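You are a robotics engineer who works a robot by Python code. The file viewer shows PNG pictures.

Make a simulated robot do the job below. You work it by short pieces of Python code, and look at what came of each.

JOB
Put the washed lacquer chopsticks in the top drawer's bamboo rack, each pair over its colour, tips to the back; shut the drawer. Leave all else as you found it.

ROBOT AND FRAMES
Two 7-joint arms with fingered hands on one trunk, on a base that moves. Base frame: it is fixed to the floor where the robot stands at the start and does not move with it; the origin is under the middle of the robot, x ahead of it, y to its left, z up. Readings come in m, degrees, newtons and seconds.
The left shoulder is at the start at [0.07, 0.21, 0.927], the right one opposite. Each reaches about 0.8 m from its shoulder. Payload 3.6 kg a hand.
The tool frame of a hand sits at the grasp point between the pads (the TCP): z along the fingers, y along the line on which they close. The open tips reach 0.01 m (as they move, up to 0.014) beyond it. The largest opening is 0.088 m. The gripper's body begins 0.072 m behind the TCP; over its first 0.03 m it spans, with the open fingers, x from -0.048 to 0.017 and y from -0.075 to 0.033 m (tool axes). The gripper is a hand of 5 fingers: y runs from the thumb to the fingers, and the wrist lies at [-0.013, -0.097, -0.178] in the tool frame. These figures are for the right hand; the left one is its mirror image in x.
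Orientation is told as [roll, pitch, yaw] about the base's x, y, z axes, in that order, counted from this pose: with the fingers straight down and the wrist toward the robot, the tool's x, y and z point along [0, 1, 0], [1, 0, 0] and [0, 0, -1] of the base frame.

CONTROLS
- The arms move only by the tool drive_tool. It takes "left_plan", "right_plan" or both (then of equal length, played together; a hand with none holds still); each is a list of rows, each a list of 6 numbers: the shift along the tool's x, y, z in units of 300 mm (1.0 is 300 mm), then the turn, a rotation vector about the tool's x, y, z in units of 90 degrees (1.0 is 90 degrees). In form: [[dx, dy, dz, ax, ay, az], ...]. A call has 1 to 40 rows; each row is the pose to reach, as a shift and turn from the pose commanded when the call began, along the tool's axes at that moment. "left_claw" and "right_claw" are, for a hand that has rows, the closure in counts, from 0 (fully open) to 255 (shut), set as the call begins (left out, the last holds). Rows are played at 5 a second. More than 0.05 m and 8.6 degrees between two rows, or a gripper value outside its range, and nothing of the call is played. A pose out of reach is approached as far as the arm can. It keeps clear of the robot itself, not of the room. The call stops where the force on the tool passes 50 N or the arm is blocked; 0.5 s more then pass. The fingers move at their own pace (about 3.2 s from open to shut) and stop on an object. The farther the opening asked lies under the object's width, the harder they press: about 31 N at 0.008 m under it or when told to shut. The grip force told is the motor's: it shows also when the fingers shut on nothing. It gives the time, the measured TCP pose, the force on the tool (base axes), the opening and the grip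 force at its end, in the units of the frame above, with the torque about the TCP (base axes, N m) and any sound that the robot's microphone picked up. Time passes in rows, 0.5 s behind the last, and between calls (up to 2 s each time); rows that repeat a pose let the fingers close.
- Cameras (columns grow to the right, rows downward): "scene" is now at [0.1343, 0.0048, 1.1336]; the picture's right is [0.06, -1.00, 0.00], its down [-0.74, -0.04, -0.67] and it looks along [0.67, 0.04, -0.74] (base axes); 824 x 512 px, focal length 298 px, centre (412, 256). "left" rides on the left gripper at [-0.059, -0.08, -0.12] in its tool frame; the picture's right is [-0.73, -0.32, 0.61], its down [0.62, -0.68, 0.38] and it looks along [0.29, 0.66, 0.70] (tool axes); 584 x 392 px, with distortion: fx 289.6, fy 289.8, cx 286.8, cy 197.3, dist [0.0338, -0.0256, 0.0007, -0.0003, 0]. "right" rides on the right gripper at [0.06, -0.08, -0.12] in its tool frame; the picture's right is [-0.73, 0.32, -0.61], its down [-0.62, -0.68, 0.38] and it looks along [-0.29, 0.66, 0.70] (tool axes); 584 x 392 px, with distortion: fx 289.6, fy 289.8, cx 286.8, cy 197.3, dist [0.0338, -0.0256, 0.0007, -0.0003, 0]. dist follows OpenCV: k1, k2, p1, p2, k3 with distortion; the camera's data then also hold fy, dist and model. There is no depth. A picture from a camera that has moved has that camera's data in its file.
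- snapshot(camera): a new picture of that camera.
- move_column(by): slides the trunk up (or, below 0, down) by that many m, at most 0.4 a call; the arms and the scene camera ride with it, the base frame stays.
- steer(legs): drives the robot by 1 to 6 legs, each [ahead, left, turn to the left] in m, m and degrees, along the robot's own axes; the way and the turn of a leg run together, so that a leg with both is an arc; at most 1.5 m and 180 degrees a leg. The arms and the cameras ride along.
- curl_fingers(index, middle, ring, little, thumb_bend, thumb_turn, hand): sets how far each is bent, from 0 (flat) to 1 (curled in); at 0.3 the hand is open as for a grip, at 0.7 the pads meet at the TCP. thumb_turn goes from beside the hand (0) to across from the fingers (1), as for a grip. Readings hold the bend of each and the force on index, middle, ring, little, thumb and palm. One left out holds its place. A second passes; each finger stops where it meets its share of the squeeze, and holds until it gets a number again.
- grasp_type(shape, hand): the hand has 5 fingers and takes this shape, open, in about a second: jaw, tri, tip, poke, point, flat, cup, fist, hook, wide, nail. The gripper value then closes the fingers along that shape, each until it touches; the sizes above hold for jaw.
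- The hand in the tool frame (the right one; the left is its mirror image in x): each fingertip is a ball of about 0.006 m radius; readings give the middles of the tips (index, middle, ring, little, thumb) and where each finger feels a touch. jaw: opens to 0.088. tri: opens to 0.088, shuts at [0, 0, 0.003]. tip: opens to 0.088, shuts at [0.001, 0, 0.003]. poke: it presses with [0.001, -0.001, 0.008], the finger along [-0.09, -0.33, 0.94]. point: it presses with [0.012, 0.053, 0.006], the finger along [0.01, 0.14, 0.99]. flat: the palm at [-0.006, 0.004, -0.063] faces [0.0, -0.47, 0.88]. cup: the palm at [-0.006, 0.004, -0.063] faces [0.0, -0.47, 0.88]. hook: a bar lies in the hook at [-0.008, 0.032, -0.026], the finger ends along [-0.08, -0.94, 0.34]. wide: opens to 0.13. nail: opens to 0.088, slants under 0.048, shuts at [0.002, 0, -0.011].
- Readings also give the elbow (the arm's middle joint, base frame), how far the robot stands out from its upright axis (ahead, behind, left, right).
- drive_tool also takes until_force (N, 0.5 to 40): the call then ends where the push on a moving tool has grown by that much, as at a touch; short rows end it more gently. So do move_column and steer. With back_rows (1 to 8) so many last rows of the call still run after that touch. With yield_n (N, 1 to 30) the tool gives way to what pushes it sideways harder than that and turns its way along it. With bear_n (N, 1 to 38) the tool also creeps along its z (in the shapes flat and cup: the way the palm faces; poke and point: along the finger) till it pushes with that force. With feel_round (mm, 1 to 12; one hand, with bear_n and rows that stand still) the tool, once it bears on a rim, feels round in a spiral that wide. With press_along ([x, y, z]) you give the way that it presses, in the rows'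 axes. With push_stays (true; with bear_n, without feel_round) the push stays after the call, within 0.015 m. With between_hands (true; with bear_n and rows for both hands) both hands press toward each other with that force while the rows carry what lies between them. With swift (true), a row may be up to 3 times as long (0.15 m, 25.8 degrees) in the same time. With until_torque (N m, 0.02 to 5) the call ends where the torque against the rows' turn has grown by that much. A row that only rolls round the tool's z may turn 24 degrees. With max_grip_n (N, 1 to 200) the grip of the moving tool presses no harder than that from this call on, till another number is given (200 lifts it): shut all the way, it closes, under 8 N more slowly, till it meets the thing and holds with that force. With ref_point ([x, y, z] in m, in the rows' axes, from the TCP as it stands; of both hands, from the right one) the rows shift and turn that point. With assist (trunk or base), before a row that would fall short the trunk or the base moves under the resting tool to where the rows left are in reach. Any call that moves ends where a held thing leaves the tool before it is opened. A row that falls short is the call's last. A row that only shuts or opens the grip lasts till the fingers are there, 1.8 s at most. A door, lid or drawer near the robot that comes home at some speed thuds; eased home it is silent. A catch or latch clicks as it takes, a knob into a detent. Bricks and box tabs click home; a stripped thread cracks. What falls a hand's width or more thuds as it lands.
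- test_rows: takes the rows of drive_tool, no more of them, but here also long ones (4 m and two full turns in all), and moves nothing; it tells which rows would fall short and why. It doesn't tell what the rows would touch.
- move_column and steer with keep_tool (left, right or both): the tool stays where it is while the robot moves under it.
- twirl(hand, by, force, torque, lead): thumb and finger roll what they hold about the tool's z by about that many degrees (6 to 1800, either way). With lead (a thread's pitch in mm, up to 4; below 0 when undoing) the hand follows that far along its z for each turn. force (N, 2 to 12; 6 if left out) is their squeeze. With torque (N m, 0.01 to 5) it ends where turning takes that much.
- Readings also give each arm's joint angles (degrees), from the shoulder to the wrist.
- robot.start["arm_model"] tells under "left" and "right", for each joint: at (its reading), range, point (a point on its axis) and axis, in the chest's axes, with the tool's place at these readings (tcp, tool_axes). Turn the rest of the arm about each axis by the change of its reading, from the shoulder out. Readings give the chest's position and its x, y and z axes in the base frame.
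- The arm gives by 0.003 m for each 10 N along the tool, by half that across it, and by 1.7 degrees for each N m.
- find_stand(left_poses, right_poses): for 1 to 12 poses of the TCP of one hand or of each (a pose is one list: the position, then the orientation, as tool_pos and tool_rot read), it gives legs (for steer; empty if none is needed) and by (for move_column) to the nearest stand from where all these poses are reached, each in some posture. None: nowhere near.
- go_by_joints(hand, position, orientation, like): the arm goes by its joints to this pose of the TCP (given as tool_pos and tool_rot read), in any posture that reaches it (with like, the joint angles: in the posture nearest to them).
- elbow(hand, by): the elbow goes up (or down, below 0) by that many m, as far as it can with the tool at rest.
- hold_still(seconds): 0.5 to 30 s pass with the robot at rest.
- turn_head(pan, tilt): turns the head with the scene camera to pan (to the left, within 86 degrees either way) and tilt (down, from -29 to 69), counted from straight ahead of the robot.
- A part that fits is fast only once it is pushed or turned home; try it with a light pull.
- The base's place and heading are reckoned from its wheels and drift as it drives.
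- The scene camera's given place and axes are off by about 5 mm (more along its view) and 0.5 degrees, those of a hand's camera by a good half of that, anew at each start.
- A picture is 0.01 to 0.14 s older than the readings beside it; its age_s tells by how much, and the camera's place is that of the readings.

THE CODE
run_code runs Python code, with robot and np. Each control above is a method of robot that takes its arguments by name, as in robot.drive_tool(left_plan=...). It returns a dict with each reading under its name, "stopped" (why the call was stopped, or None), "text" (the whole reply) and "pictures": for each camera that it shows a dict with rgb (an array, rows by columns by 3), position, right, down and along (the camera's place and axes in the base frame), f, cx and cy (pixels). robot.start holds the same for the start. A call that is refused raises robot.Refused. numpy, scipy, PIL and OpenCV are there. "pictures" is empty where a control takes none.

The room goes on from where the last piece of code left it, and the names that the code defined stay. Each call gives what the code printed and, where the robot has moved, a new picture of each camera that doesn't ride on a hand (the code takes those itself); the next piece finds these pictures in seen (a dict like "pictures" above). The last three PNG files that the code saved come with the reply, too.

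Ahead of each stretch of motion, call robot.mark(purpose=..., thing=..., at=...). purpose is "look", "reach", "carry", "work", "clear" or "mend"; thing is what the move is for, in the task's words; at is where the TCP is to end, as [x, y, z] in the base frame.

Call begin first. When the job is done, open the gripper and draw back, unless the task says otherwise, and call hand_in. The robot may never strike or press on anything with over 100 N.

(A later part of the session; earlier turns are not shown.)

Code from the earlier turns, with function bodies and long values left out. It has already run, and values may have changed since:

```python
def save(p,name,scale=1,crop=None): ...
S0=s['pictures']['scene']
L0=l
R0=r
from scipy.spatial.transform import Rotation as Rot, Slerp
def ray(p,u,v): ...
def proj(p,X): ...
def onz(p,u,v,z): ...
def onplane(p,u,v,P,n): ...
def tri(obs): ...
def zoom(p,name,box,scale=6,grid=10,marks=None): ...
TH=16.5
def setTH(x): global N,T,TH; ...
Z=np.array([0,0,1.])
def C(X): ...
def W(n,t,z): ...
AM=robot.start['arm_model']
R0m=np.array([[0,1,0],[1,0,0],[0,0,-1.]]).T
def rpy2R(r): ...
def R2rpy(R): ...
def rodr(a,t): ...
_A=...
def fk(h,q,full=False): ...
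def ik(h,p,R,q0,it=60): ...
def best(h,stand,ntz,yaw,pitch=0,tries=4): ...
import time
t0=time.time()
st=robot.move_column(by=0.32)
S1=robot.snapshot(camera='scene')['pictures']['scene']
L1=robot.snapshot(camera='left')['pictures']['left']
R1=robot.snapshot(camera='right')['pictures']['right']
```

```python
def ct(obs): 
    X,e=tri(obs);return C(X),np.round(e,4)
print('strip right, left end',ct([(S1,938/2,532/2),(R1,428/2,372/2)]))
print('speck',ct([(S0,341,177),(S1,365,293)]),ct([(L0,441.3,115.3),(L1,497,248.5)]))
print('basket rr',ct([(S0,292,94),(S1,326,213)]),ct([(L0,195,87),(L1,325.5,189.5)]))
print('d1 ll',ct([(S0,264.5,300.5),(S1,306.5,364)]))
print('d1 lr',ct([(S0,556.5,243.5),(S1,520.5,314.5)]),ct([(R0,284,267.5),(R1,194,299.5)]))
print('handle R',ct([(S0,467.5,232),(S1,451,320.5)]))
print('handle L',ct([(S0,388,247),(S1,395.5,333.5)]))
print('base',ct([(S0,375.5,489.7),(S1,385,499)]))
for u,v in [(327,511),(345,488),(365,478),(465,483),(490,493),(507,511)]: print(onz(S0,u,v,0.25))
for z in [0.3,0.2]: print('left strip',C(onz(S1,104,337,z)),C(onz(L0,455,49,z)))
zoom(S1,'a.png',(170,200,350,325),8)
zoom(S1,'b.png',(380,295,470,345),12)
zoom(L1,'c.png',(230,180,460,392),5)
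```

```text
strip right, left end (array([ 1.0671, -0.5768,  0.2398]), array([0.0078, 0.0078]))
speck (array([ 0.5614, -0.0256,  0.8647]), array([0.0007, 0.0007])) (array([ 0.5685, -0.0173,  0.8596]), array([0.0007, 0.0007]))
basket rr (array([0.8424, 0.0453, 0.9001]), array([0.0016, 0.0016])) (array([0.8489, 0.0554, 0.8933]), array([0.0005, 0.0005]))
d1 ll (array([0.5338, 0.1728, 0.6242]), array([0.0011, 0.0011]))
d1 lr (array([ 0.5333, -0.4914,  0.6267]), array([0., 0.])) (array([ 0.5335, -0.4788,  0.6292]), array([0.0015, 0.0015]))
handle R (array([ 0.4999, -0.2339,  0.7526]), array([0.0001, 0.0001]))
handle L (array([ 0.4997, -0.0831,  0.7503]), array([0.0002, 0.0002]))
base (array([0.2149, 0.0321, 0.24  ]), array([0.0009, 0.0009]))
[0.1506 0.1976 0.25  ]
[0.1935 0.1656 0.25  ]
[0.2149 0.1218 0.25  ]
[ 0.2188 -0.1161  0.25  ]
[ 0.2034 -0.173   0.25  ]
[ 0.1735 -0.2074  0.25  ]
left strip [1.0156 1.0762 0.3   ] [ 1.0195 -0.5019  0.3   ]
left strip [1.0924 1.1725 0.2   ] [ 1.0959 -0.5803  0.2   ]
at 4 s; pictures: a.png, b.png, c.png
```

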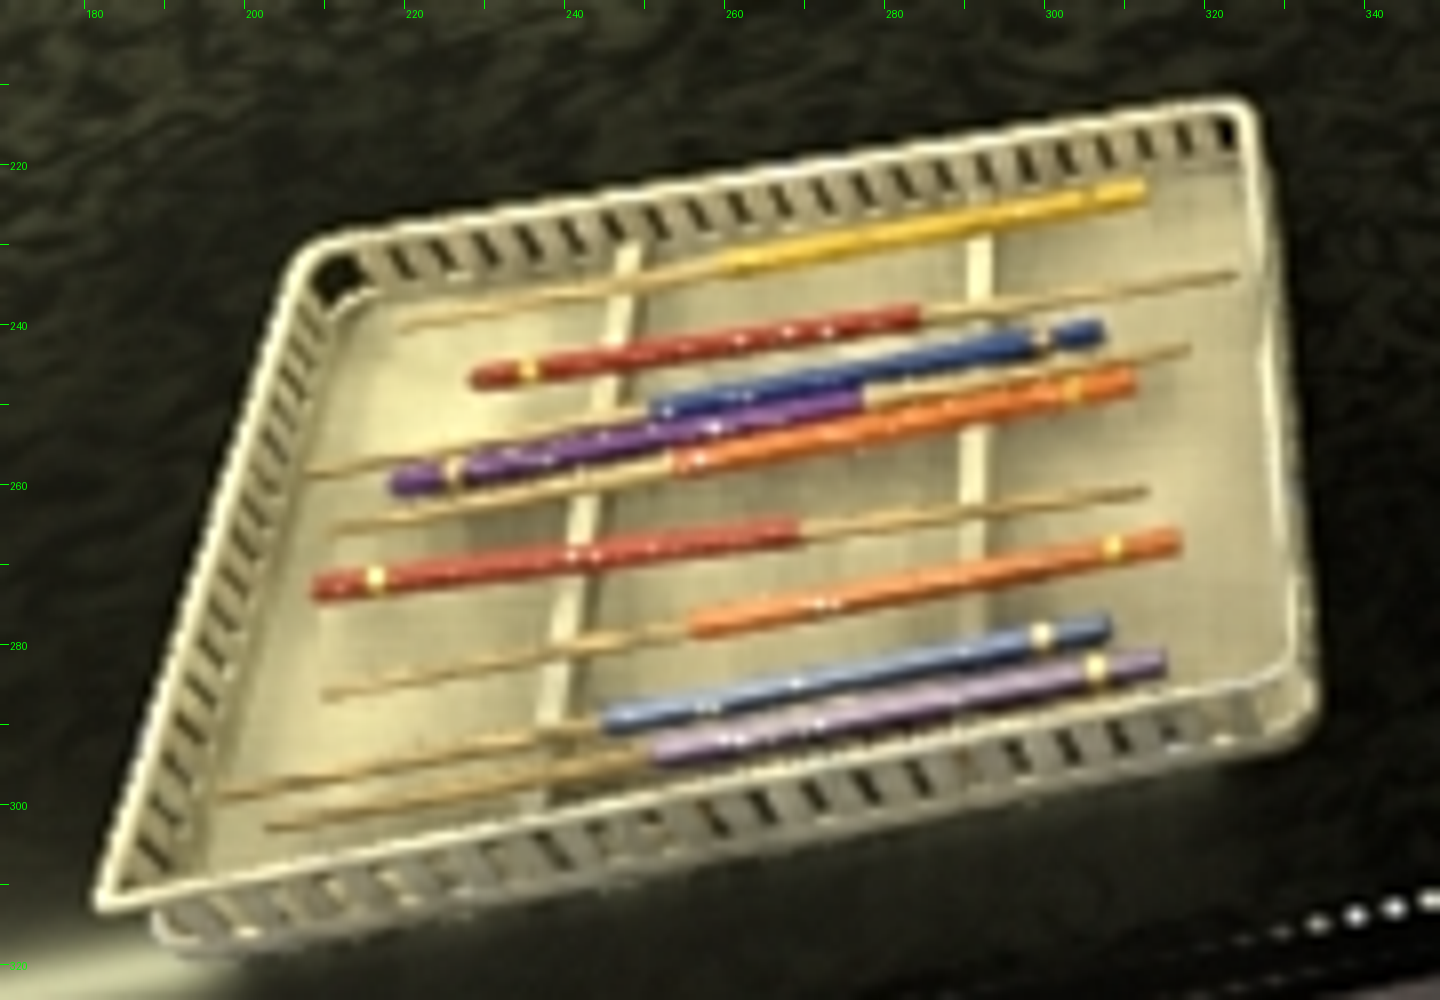

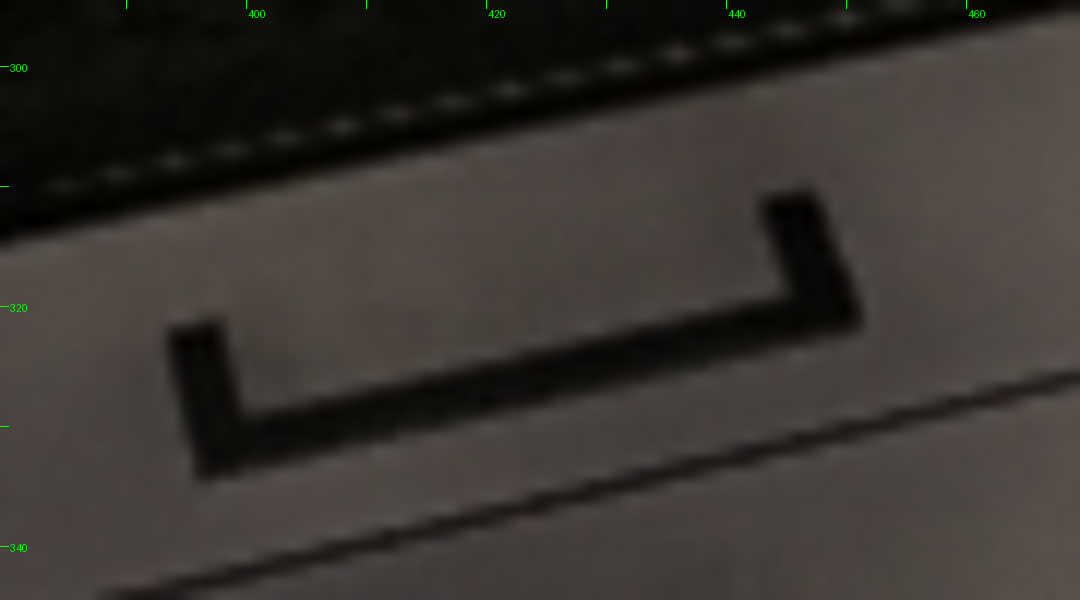

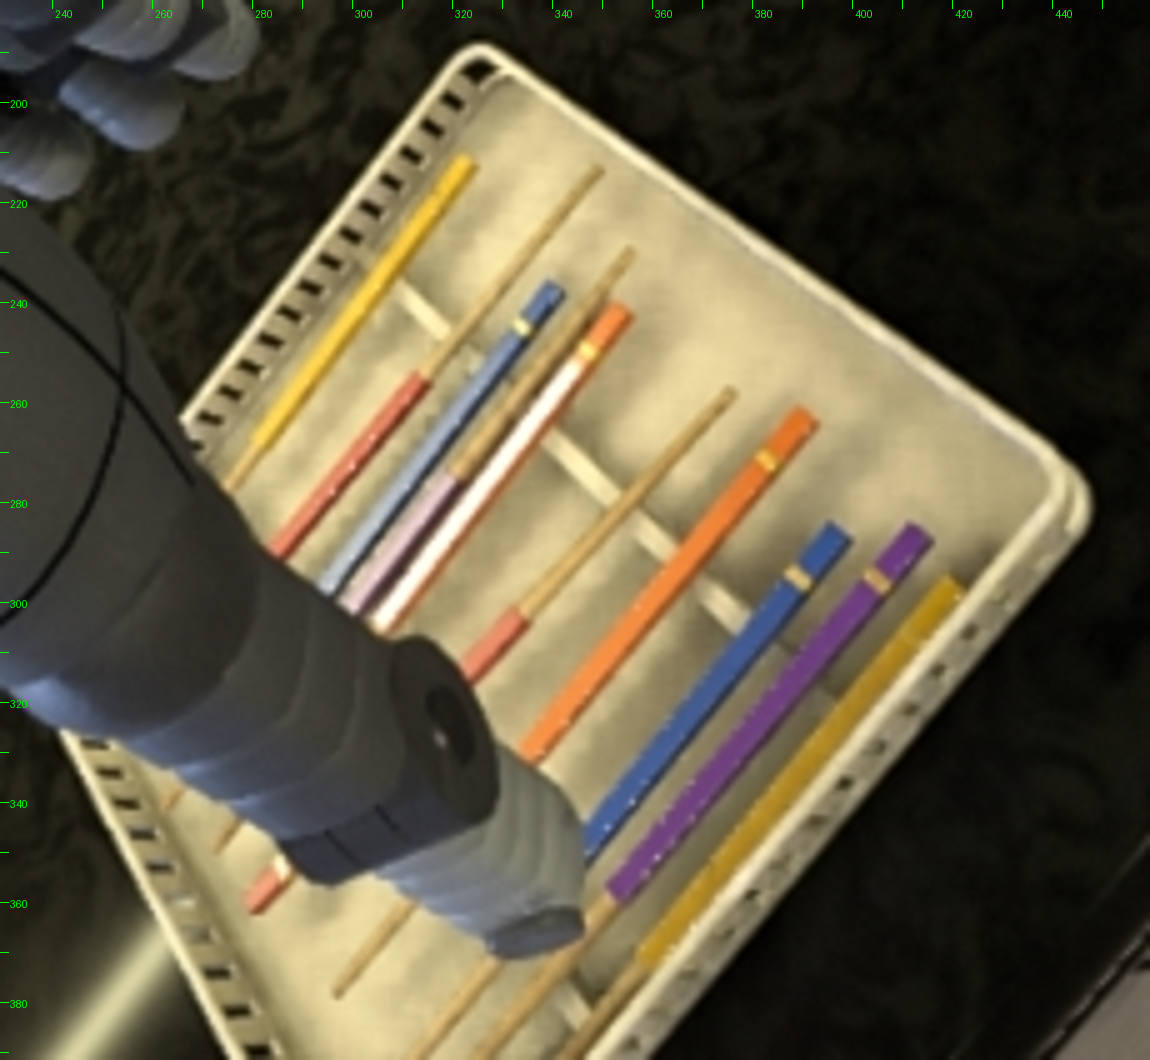

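```python
for nm,a,b in [('y1 butt',(274,107.5),(312.5,223)),('r1 butt',(149.5,128),(228.5,247)),('r1 tip',(288,116),(324,233.7)),('b1 butt',(263,121.5),(307,241)),('p1 butt',(130.5,139.3),(218.5,260)),('o1 butt',(268,127.7),(311.3,247)),('r2 butt',(110.5,152),(208.7,273)),('o2 tip',(107,165.2),(210,286.3)),('b2 butt',(257,156),(308,277.7))]:
    print(nm,ct([(S0,*a),(S1,*b)]))
print('p2 butt',ct([(L0,279,210),(L1,413.5,286)]),'b2 butt',ct([(L0,255.5,214.5),(L1,397.5,286)]),'y1 butt',ct([(L0,191,123.5),(L1,323,212)]))
print('fr rim',ct([(L0,318,166),(L1,442,277)]))
print('counter lower edge',ct([(S0,430,200.5),(S1,426,302.5)]))
poses=[((0.825,0.17,0.885),0),((0.59,0.17,0.885),0),((0.38,-0.24,0.70),90),((0.38,-0.0,0.70),90),((0.38,-0.24,0.70),-90),((0.38,-0.0,0.70),-90)]
for n in [0.16,0.21]:
  for t in [0.33]:
    for hd in [10,0,-10,-20]:
      for zc in [1.15,1.245]:
        print((n,t,hd,zc),[best('right',(n,t,hd,zc),p,y,tries=6)[0] for p,y in poses],best('right',(n,t,hd,zc),(0.505,-0.14,0.75),0,-42,6)[0],best('right',(n,t,hd,zc),(0.35,-0.14,0.75),0,-15,6)[0],best('right',(n,t,hd,zc),(0.15,-0.14,0.75),0,5,6)[0])
```

```text
y1 butt (array([0.8302, 0.0875, 0.8814]), array([0.0009, 0.0009]))
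r1 butt (array([0.7836, 0.3065, 0.8829]), array([0.0011, 0.0011]))
r1 tip (array([0.7743, 0.0571, 0.8834]), array([0.0009, 0.0009]))
b1 butt (array([0.7534, 0.1021, 0.886 ]), array([0.0004, 0.0004]))
p1 butt (array([0.739 , 0.3227, 0.8842]), array([0.0007, 0.0007]))
o1 butt (array([0.7305, 0.0921, 0.8831]), array([0.0006, 0.0006]))
r2 butt (array([0.6994, 0.3392, 0.8834]), array([0.0012, 0.0012]))
o2 tip (array([0.6555, 0.3283, 0.8827]), array([0.0011, 0.0011]))
b2 butt (array([0.6256, 0.1017, 0.8838]), array([0.0004, 0.0004]))
p2 butt (array([0.6132, 0.094 , 0.8791]), array([0.0003, 0.0003])) b2 butt (array([0.6304, 0.1094, 0.8792]), array([0.0004, 0.0004])) y1 butt (array([0.8302, 0.0946, 0.8791]), array([0.0006, 0.0006]))
fr rim (array([0.5853, 0.0568, 0.903 ]), array([0.0023, 0.0023]))
counter lower edge (array([ 0.5341, -0.1704,  0.8115]), array([0.002, 0.002]))
(0.16, 0.33, 10, 1.15) [29, -99, 11, 31, 16, 2] 25 12 6
(0.16, 0.33, 10, 1.245) [32, 8, -99, 49, 26, 11] 35 2 11
(0.16, 0.33, 0, 1.15) [32, 9, 9, 33, 21, 2] 28 7 7
(0.16, 0.33, 0, 1.245) [38, 8, -99, 52, 24, 10] 40 21 13
(0.16, 0.33, -10, 1.15) [34, 17, 7, 36, 14, 2] 37 21 9
(0.16, 0.33, -10, 1.245) [32, 11, -99, 44, 24, 10] 48 24 14
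(0.16, 0.33, -20, 1.15) [17, 22, 5, 36, 15, 2] 51 25 15
(0.16, 0.33, -20, 1.245) [-99, 14, -99, 36, 24, 10] 53 33 16
(0.21, 0.33, 10, 1.15) [25, -99, 3, 11, 14, 5] 22 13 4
(0.21, 0.33, 10, 1.245) [24, 3, -99, 37, 28, 13] 30 9 10
(0.21, 0.33, 0, 1.15) [28, -99, 14, 28, 13, 4] 24 13 5
(0.21, 0.33, 0, 1.245) [29, 3, 4, 48, 27, 13] 34 19 11
(0.21, 0.33, -10, 1.15) [31, 7, 13, 30, 18, 4] 29 19 7
(0.21, 0.33, -10, 1.245) [35, 6, 2, 50, 25, 13] 41 22 12
(0.21, 0.33, -20, 1.15) [28, 15, 8, 34, 11, 4] 47 21 12
(0.21, 0.33, -20, 1.245) [25, 10, -99, 41, 25, 13] 50 26 14
at 4 s; pictures: none, as the robot has not moved
```

```python
def rz(a): return Rot.from_euler('z',a,degrees=True).as_matrix()
def leg_to(n,t,hd):
    x,y,h=st['robot x, y, heading'];d=W(n,t,0)-[x,y,0];dh=TH+hd-h
    l=rz(-h-dh/2)@d
    if abs(dh)>1e-3: l=l*np.radians(dh/2)/np.sin(np.radians(dh/2))
    return [float(l[0]),float(l[1]),float(dh)]
leg=leg_to(0.17,0.33,-10);print(leg)
robot.mark(purpose='reach',thing='top drawer',at=[float(v) for v in W(0.17,0.33,0)+rz(7.2)@np.array([0.537,-0.186,1.145])])
st=robot.steer(legs=[leg])
def show(st,h='right'):
    print('t',st['clock'],'stopped',st['stopped'],'| C',C(st[h+'_tool_pos']),'rot',st[h+'_tool_rot'],'F',st[h+'_force'],'gap',st[h+'_finger_gap'],'grip',st[h+'_grip_force'],'ff',st[h+'_finger forces'],'q',st[h+'_joint angles'],'elbow',C(st[h+'_elbow']),'chest',st['chest position'])
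    known=set(robot.start.keys())
    for k in st:
        if k not in known: print('   ',k,st[k])
show(st);print(st['robot x, y, heading'])
robot.mark(purpose='look',thing='top drawer and chopsticks',at=st['right_tool_pos'])
st=robot.turn_head(pan=-35,tilt=58)
def snap(c): return robot.snapshot(camera=c)['pictures'][c]
S2=snap('scene');R2=snap('right');L2=snap('left')
save(S2,'s.png',2);save(R2,'r.png',2)
```

```text
[0.08762532200074624, 0.3624414465749686, 6.999999999999999]
t 6.6 stopped None | C [0.6655 0.0483 1.1476] rot [-0.2, 0.1, 6.4] F [-1.1, 0.0, 0.3] gap 0.0878 grip 0.1 ff [0.0, 0.0, 0.0, 0.0, 0.0, 0.1] q [106.5, 53.5, -95.2, 114.0, -110.5, 75.6, -116.3] elbow [ 0.3534 -0.1546  1.3024] chest [0.0709, 0.3693, 1.2458]
[0.0691, 0.3643, 6.5]
at 8 s; pictures: scene, s.png, r.png
```

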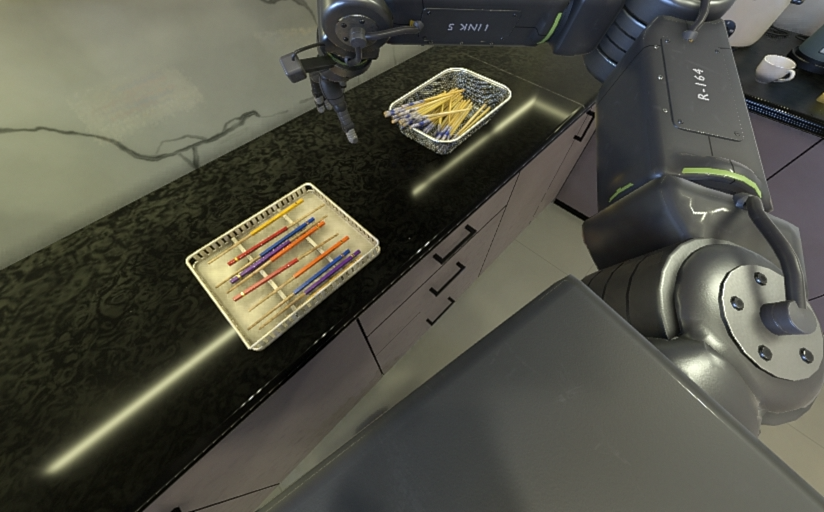

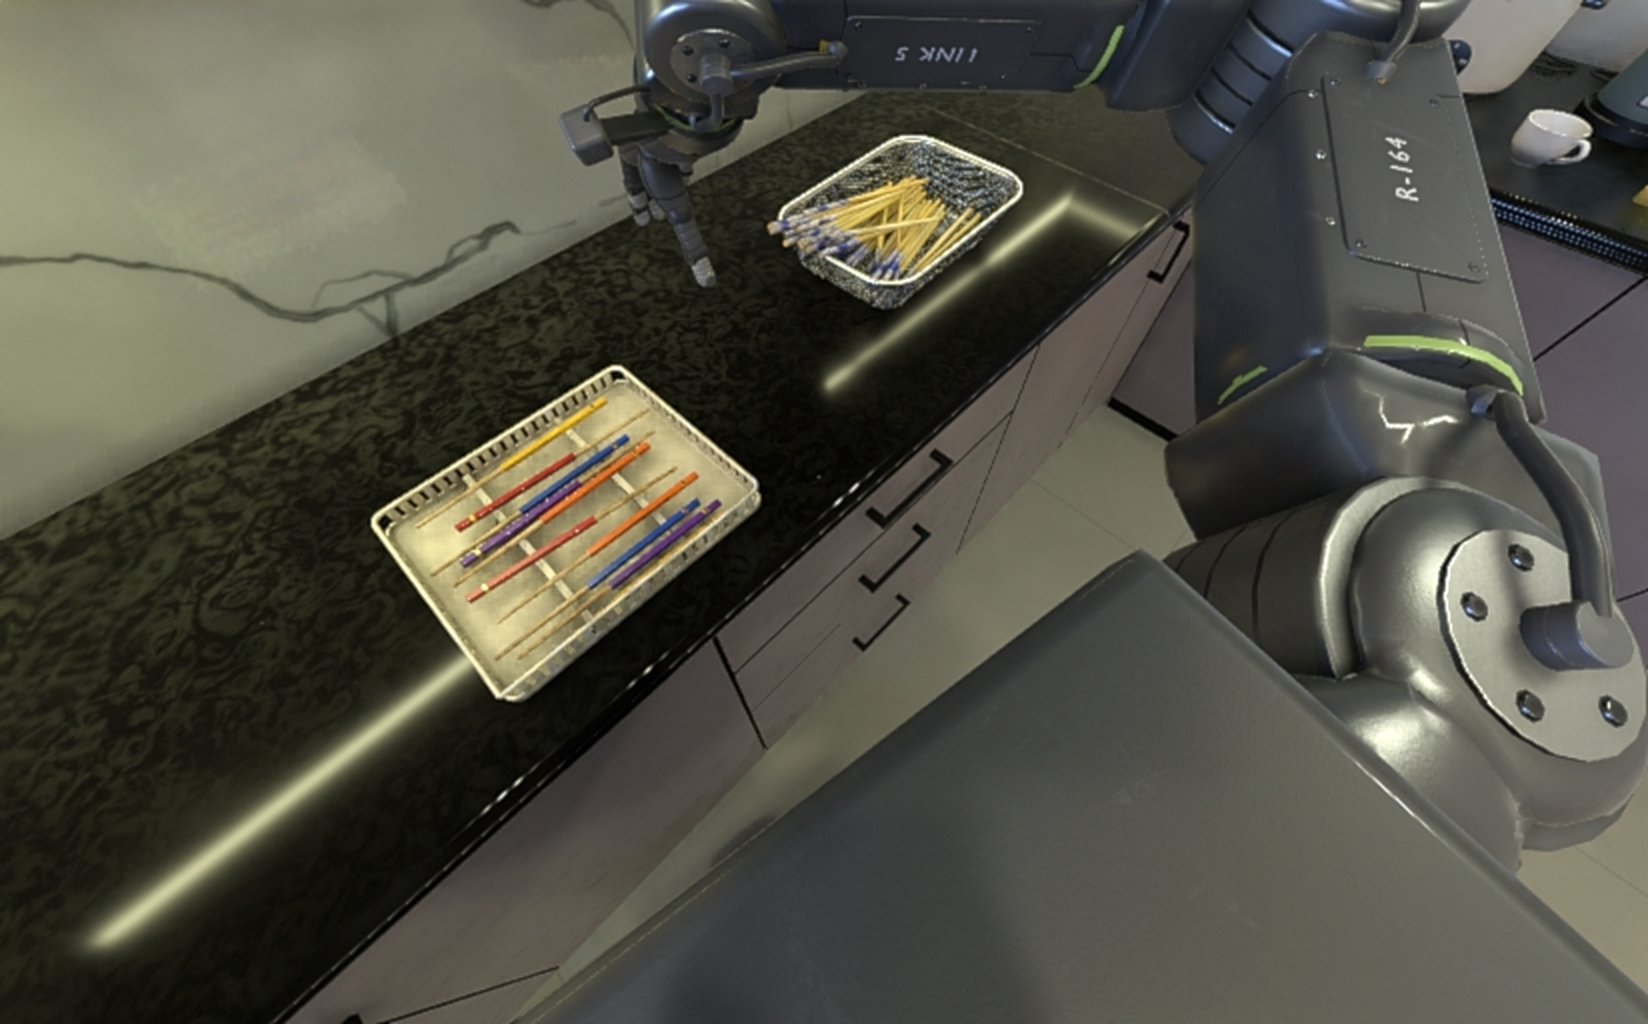

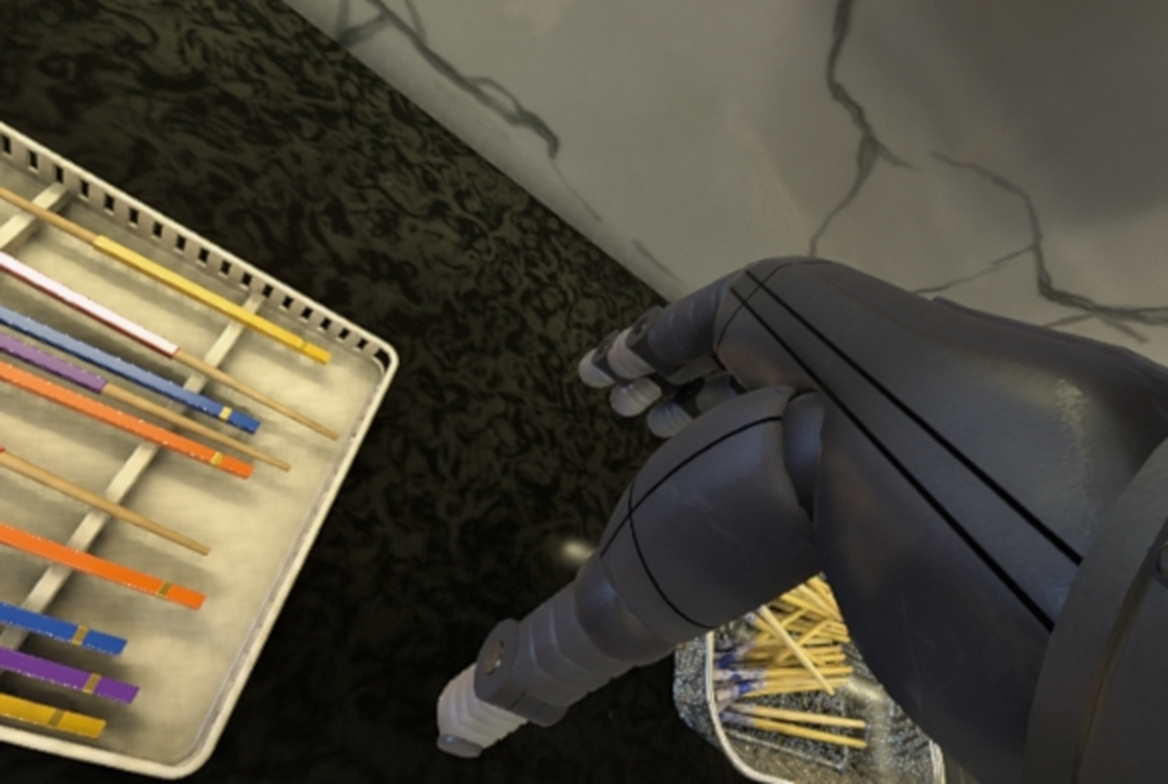

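```python
print({k:v for k,v in S2.items() if k!='rgb'})
pts=[W(0.4999,-0.2339,0.7526),W(0.4997,-0.0831,0.7503),W(0.5338,0.1728,0.6242),W(0.5333,-0.4914,0.6267),W(0.5614,-0.0256,0.8647),W(0.8424,0.0453,0.9001),W(0.533,-0.2339,0.76),W(0.533,-0.0831,0.75)]
print(proj(S2,pts))
zoom(S2,'a.png',(340,190,520,345),7,marks=proj(S2,pts))
zoom(S2,'b.png',(180,175,390,355),6)
g=[W(n,t,0.68) for n in [0.2,0.3,0.4,0.5] for t in [-0.4,-0.3,-0.2,-0.1,0,0.1]]
zoom(S2,'c.png',(300,100,824,450),2,0,marks=proj(S2,g))
for a,b in [((272,1023),(1160,232)),((736,677),(1014,411))]:
    A=onz(S2,a[0]/2,a[1]/2,0.5);B=onz(S2,b[0]/2,b[1]/2,0.5);d=A-B
    print(np.degrees(np.arctan2(-d[0],d[1])))
print('chest corner',rz(-6.5)@(onz(S2,570,276,1.31)-st['chest position']))
```

```text
{'position': array([0.1828, 0.3365, 1.4395]), 'right': array([-0.4754, -0.8798,  0.0015]), 'down': array([-0.7477,  0.4031, -0.5276]), 'along': array([ 0.4636, -0.2519, -0.8495]), 'f': 298.1, 'cx': 412.0, 'cy': 256.0, 'age_s': 0.037}
[[477.6574 229.6005]
 [442.9444 262.3021]
 [368.4055 334.9732]
 [507.8081 204.4851]
 [411.5773 236.8462]
 [312.3146 181.3425]
 [469.0344 221.6192]
 [433.7515 255.0017]]
17.427542237241028
17.726542235638245
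chest corner [ 0.1209 -0.1432  0.0635]
at 8 s; pictures: a.png, b.png, c.png
```

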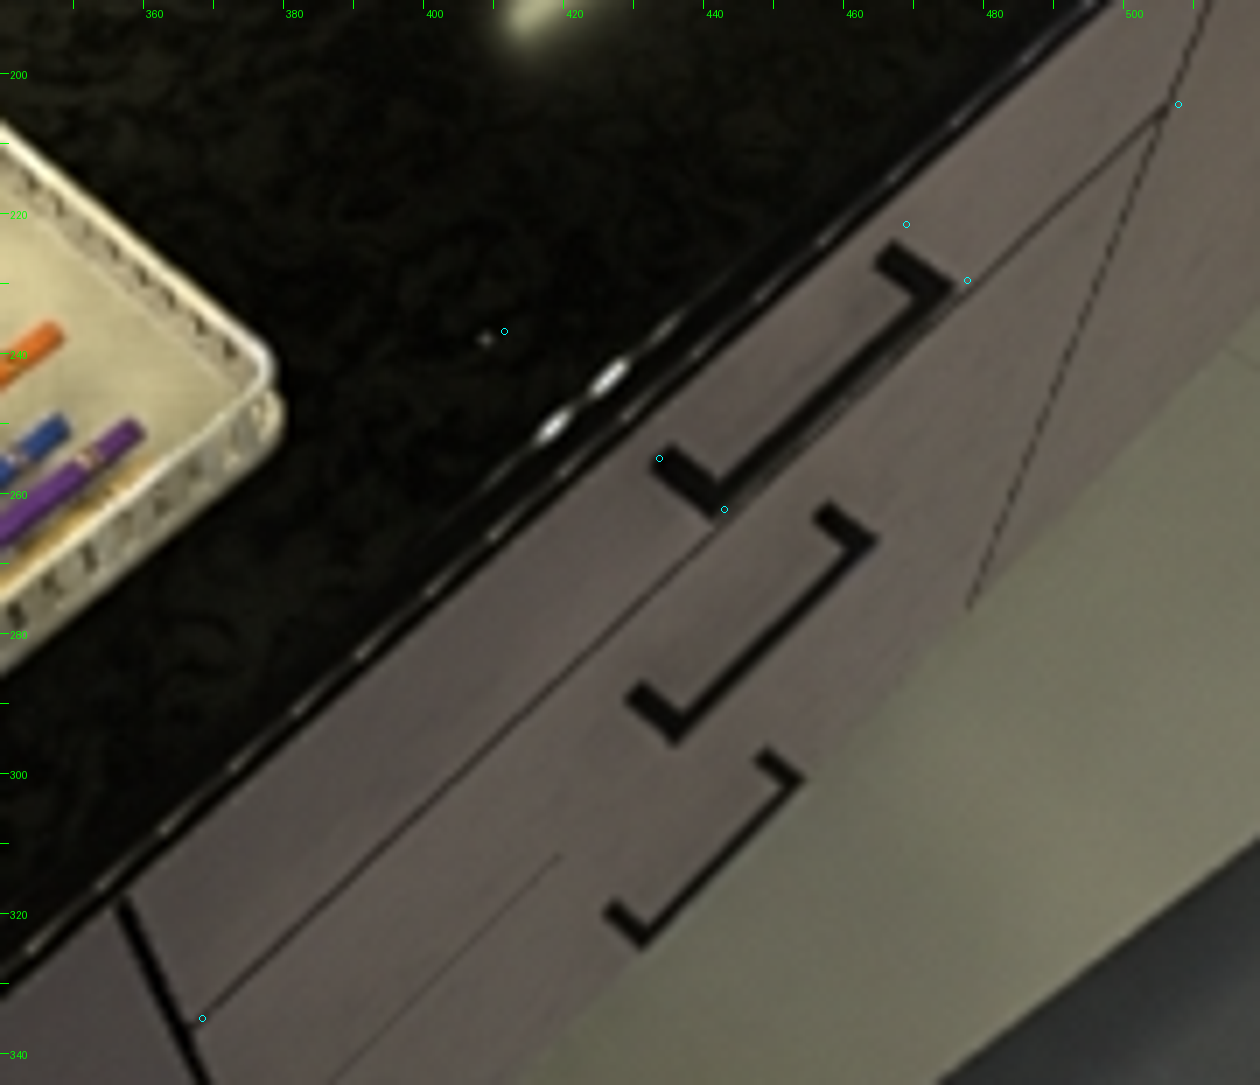

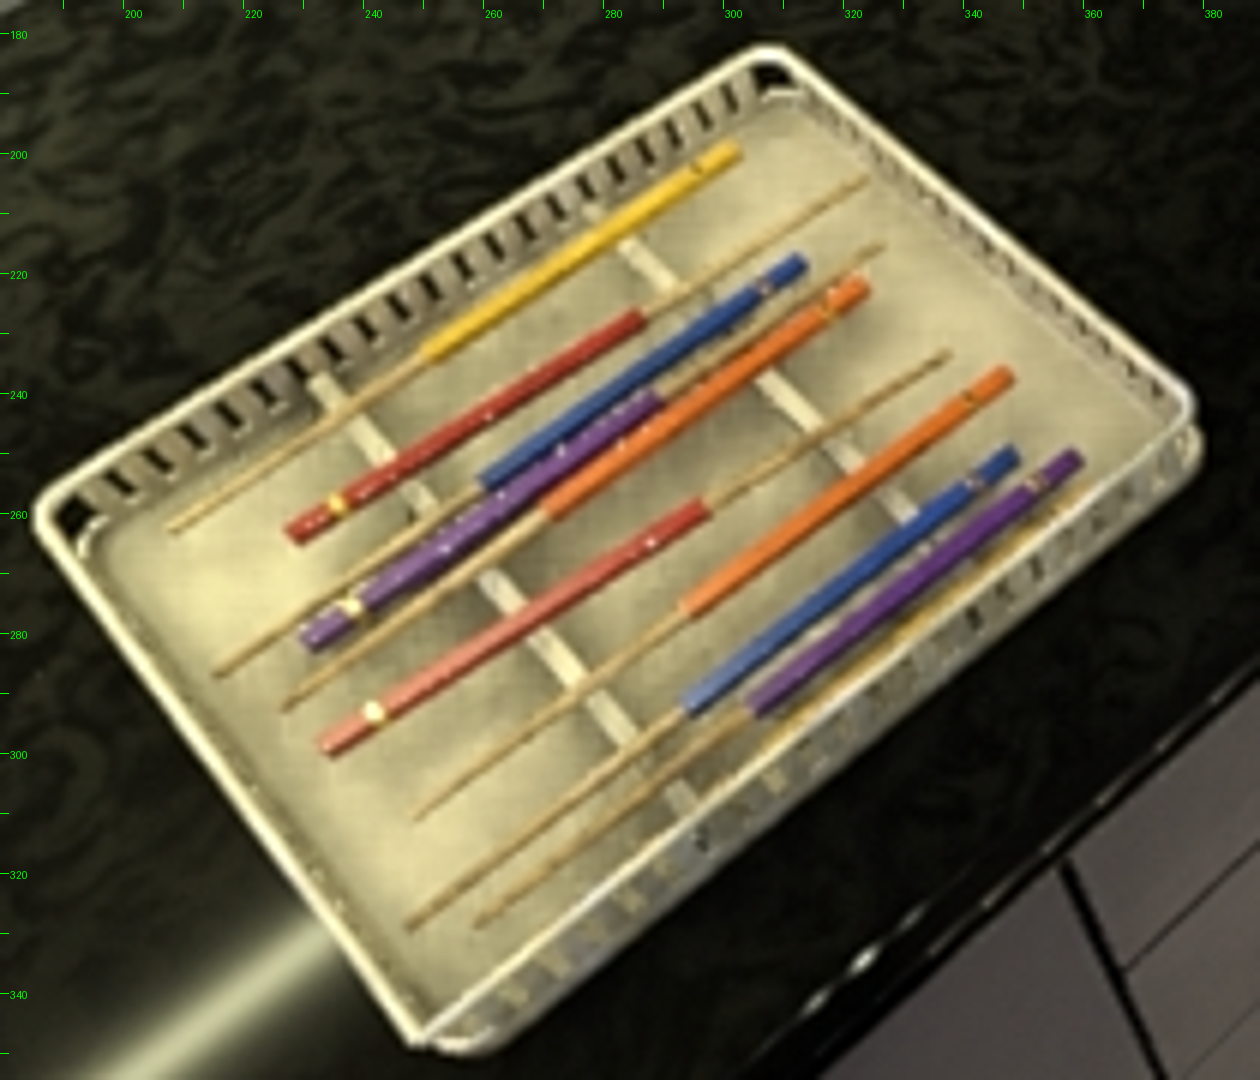

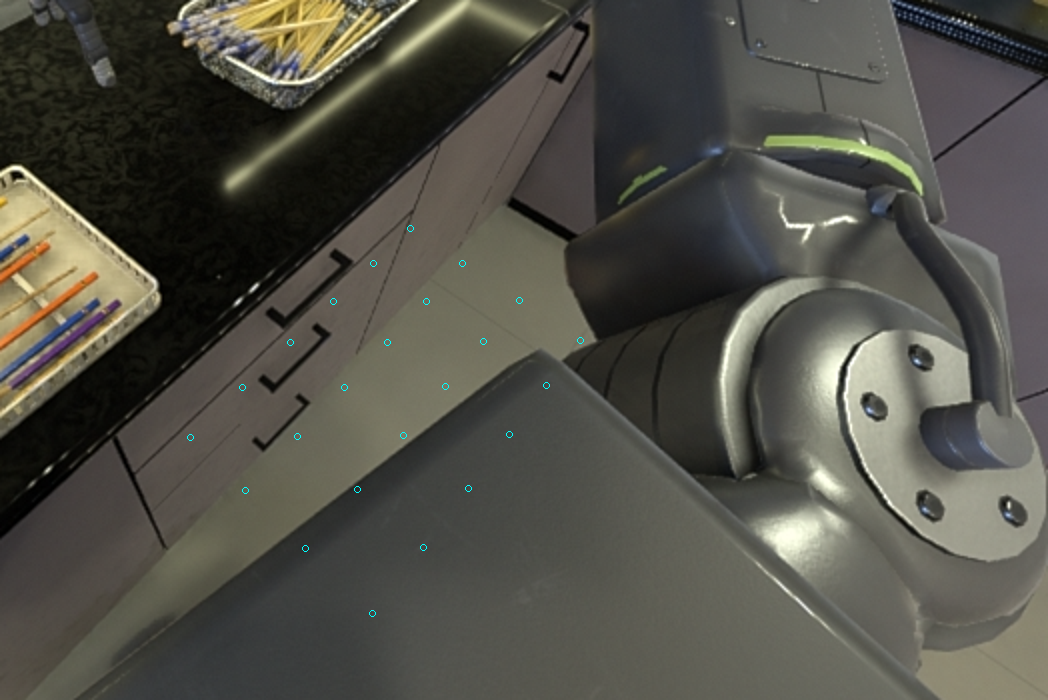

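```python
setTH(17.2)
def RC(yaw=0,pitch=0,roll=0): return rpy2R([roll,pitch,TH+yaw])
def cur(h='right'): return np.array(st[h+'_tool_pos']),rpy2R(st[h+'_tool_rot'])
def path(p0,R0_,wps,step=0.035,ang=7.5,blend=0.04,ease=True):
    """wps: list of (pos, R); corners rounded; returns list of poses"""
    Ps=[np.array(p0)]+[np.array(w[0]) for w in wps];Rs=[R0_]+[w[1] for w in wps]
    c=[0]
    for i in range(1,len(Ps)):
        a=np.degrees(Rot.from_matrix(Rs[i]@Rs[i-1].T).magnitude())
        c.append(c[-1]+max(np.linalg.norm(Ps[i]-Ps[i-1])/step,a/ang,1e-3))
    c=np.array(c);sl=Slerp(c,Rot.from_matrix(np.array(Rs)));Ps=np.array(Ps)
    lin=lambda s: np.array([np.interp(s,c,Ps[:,k]) for k in range(3)])
    L=c[-1]
    if ease and L>1.2:
        n=int(np.ceil(L+1.0));v=np.ones(n);v[0]=v[-1]=0.5
    else:
        n=int(np.ceil(L));v=np.ones(n)
    ss=np.minimum(np.cumsum(v)/v.sum()*L,L)
    out=[]
    for s in ss:
        b=min(blend/step,s,L-s)
        out.append((np.mean([lin(x) for x in np.linspace(s-b,s+b,9)],0),sl(s).as_matrix()))
    return out
def rows(p0,R0_,poses):
    return [[float(x) for x in np.r_[R0_.T@(p-p0)/0.3,np.degrees(Rot.from_matrix(R0_.T@R).as_rotvec())/90]] for p,R in poses]
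def sim(poses,q0,h='right',pr=True):
    Rc=np.array(st['chest axes']).T;pc=np.array(st['chest position']);q=np.array(q0,float);out=[]
    for p,R in poses:
        q,e,mg=ik(h,Rc.T@(p-pc),Rc.T@R,q,14);out.append((q,e,mg))
        if pr: print(C(p),q.round(),round(e,4),round(mg))
    return out
p,R=cur()
Rc=np.array(st['chest axes']).T;print(Rc@fk('right',st['right_joint angles'])[0]+st['chest position'],p)
wps=[(W(0.44,-0.135,0.98),RC(0,-25)),(W(0.48,-0.135,0.80),RC(0,-42)),(W(0.508,-0.135,0.75),RC(0,-42)),(W(0.15,-0.135,0.75),RC(0,0))]
ps=path(p,R,wps,step=0.045)
t=robot.test_rows(right_plan=rows(p,R,ps));print(t['text'])
q=np.array(st['right_joint angles']);sim(ps[::2],q)
qb=q.copy();qb[4]+=180;qb[5]*=-1;qb[6]+=180;print();sim(ps[::2],qb);
```

```text
[0.62   0.2381 1.1487] [0.6214 0.2401 1.1461]
right hand would fall short: row 10, 11, 12, 13, 14, 15, 16, 17, 18, 19, 20, 21, 22 (row 10: joint 3 at its end (1 is at the shoulder); short by 0.033 m and 3.0 degrees; another posture of the arm reaches the last pose; with assist the robot looks for a place from which the rows are in reach)
right fingertips at the last pose, as now bent (base frame): [[0.229, -0.067, 0.75], [0.234, -0.08, 0.749], [0.238, -0.094, 0.752], [0.24, -0.107, 0.768], [0.136, -0.102, 0.751]]
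[0.6496 0.0336 1.135 ] [ 114.   57. -106.  118. -112.   69. -114.] 0.0 12
[ 0.5897 -0.0147  1.0907] [ 111.   77. -111.  133. -127.   61. -116.] 0.0 11
[ 0.5297 -0.0629  1.0463] [ 102.   99. -114.  140. -140.   45. -125.] 0.0 4
[ 0.4698 -0.1111  1.002 ] [  96.  117. -121.  136. -146.   20. -139.] 0.0 8
[ 0.4497 -0.135   0.9363] [ 110.  124. -144.  124. -149.    1. -153.] 0.0 3
[ 0.469  -0.135   0.8497] [ 127.  133. -145.  110. -155.  -13. -161.] 0.1991 2
[ 0.4933 -0.135   0.77  ] [ 137.  142. -145.   96. -162.  -27. -159.] 0.3136 2
[ 0.4386 -0.135   0.75  ] [ 130.  139. -145.   98. -162.  -23. -159.] 0.2931 2
[ 0.3498 -0.135   0.75  ] [ 116.  135. -145.  102. -162.  -19. -159.] 0.236 2
[ 0.261 -0.135  0.75 ] [ 103.  132. -145.  104. -158.  -18. -160.] 0.1936 2
[ 0.1722 -0.135   0.75  ] [  91.  131. -145.  103. -157.  -18. -160.] 0.1702 2

[0.6496 0.0336 1.135 ] [ 113.   57. -106.  118.   68.  -69.   66.] 0.0 12
[ 0.5897 -0.0147  1.0907] [ 111.   77. -111.  133.   53.  -61.   64.] 0.0 11
[ 0.5297 -0.0629  1.0463] [ 101.   99. -113.  140.   40.  -45.   55.] 0.0 4
[ 0.4698 -0.1111  1.002 ] [  92.  116. -118.  136.   30.  -19.   46.] 0.0 8
[ 0.4497 -0.135   0.9363] [ 109.  124. -143.  124.   10.   -1.   48.] 0.0 4
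[ 0.469  -0.135   0.8497] [ 130.  137. -145.  109.   -1.   12.   43.] 0.1831 2
[ 0.4933 -0.135   0.77  ] [ 146.  145. -145.   94.  -22.   25.   49.] 0.2643 2
[ 0.4386 -0.135   0.75  ] [ 140.  145. -145.   95.  -37.   24.   63.] 0.2313 2
[ 0.3498 -0.135   0.75  ] [ 128.  145. -145.   99.  -45.   23.   73.] 0.1683 2
[ 0.261 -0.135  0.75 ] [ 115.  145. -145.  101.  -48.   23.   78.] 0.122 2
[ 0.1722 -0.135   0.75  ] [ 105.  145. -145.  100.  -50.   23.   80.] 0.0957 2
at 8 s; pictures: scene
```

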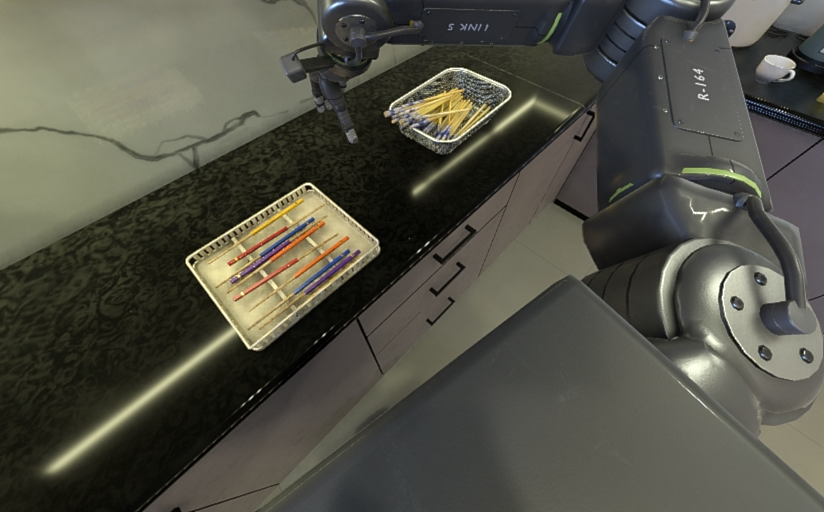

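```python
def chest(): return np.array(st['chest position']),np.array(st['chest axes']).T
def ikw(p,R,q0,h='right',it=60):
    pc,Rc=chest();return ik(h,Rc.T@(p-pc),Rc.T@R,q0,it)
def fkw(q,h='right'):
    pc,Rc=chest();p,R,P,A=fk(h,q,True);return Rc@p+pc,Rc@R,P@Rc.T+pc
q0=np.array(st['right_joint angles'])
for tgt in [(W(0.44,-0.135,0.86),RC(0,-40))]:
    q1,e,mg=ikw(*tgt,[25,55,-55,90,70,-25,-10]);print(q1,e,mg)
    for s in np.linspace(0,1,11):
        pp,RR,P=fkw(q0+(q1-q0)*s);print(C(pp),C(P[5]),C(P[3]))
    wps=[(W(0.48,-0.135,0.80),RC(0,-42)),(W(0.508,-0.135,0.75),RC(0,-42)),(W(0.15,-0.135,0.75),RC(0,0))]
    sim(path(*tgt,wps),q1)
```

```text
[-52.4773  46.8037  14.9832 105.9315  21.4912  19.5076  22.7997] 3.724860073490966e-16 13.522699070026292
[0.6627 0.0441 1.1487] [0.565  0.0497 1.3264] [ 0.3558 -0.1535  1.3029]
[0.636  0.1193 1.1013] [0.5752 0.0495 1.2819] [ 0.3663 -0.1532  1.2518]
[0.6099 0.1777 1.0863] [0.5789 0.0434 1.2352] [ 0.3631 -0.1509  1.1991]
[0.5964 0.2096 1.0911] [0.5751 0.0316 1.186 ] [ 0.3461 -0.1466  1.1485]
[0.5987 0.2106 1.098 ] [0.5624 0.0144 1.1348] [ 0.3161 -0.1405  1.1038]
[0.6103 0.1823 1.0913] [ 0.5388 -0.0074  1.0829] [ 0.2749 -0.1329  1.0683]
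[0.6184 0.1316 1.0628] [ 0.5029 -0.0326  1.033 ] [ 0.2253 -0.1242  1.045 ]
[0.6101 0.0671 1.0143] [ 0.4542 -0.0601  0.9887] [ 0.1707 -0.115   1.0359]
[ 0.5772 -0.0025  0.9556] [ 0.3937 -0.0891  0.9547] [ 0.115  -0.1058  1.0422]
[ 0.5185 -0.0711  0.9001] [ 0.3244 -0.1185  0.9353] [ 0.0625 -0.0974  1.0639]
[ 0.44  -0.135  0.86 ] [ 0.2515 -0.1477  0.9339] [ 0.0174 -0.0904  1.0998]
[ 0.4497 -0.135   0.8455] [-48.  46.  11. 102.  20.  20.  23.] 0.0 18
[ 0.4687 -0.135   0.8164] [-39.  45.   4.  94.  18.  23.  23.] 0.0 27
[ 0.487  -0.135   0.7868] [-30.  43.  -3.  86.  17.  26.  22.] 0.0 36
[ 0.4928 -0.135   0.7634] [-25.  42.  -7.  79.  16.  29.  23.] 0.0 41
[ 0.4782 -0.135   0.7515] [-27.  42.  -7.  79.  16.  28.  23.] 0.0 39
[ 0.4459 -0.135   0.75  ] [-33.  44.  -4.  84.  17.  25.  22.] 0.0 33
[ 0.4111 -0.135   0.75  ] [-41.  46.  -1.  88.  18.  23.  22.] 0.0 25
[ 0.3763 -0.135   0.75  ] [-48.  47.   2.  92.  19.  21.  22.] 0.0 18
[ 0.3415 -0.135   0.75  ] [-55.  48.   6.  94.  19.  20.  23.] 0.0 11
[ 0.3067 -0.135   0.75  ] [-62.  48.   9.  96.  17.  19.  25.] 0.0 4
[ 0.2719 -0.135   0.75  ] [-64.  47.  12.  98.  11.  18.  30.] 0.0395 2
[ 0.237 -0.135  0.75 ] [-64.  45.  17. 100.  -1.  17.  41.] 0.1014 2
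[ 0.2022 -0.135   0.75  ] [-64.  40.  23. 102. -23.  18.  59.] 0.1432 2
[ 0.1674 -0.135   0.75  ] [-64.  29.  30. 101. -56.  26.  85.] 0.1107 2
[ 0.15  -0.135  0.75 ] [-64.  16.  40.  98. -81.  43.  95.] 0.0062 2
at 8 s; pictures: none, as the robot has not moved
```

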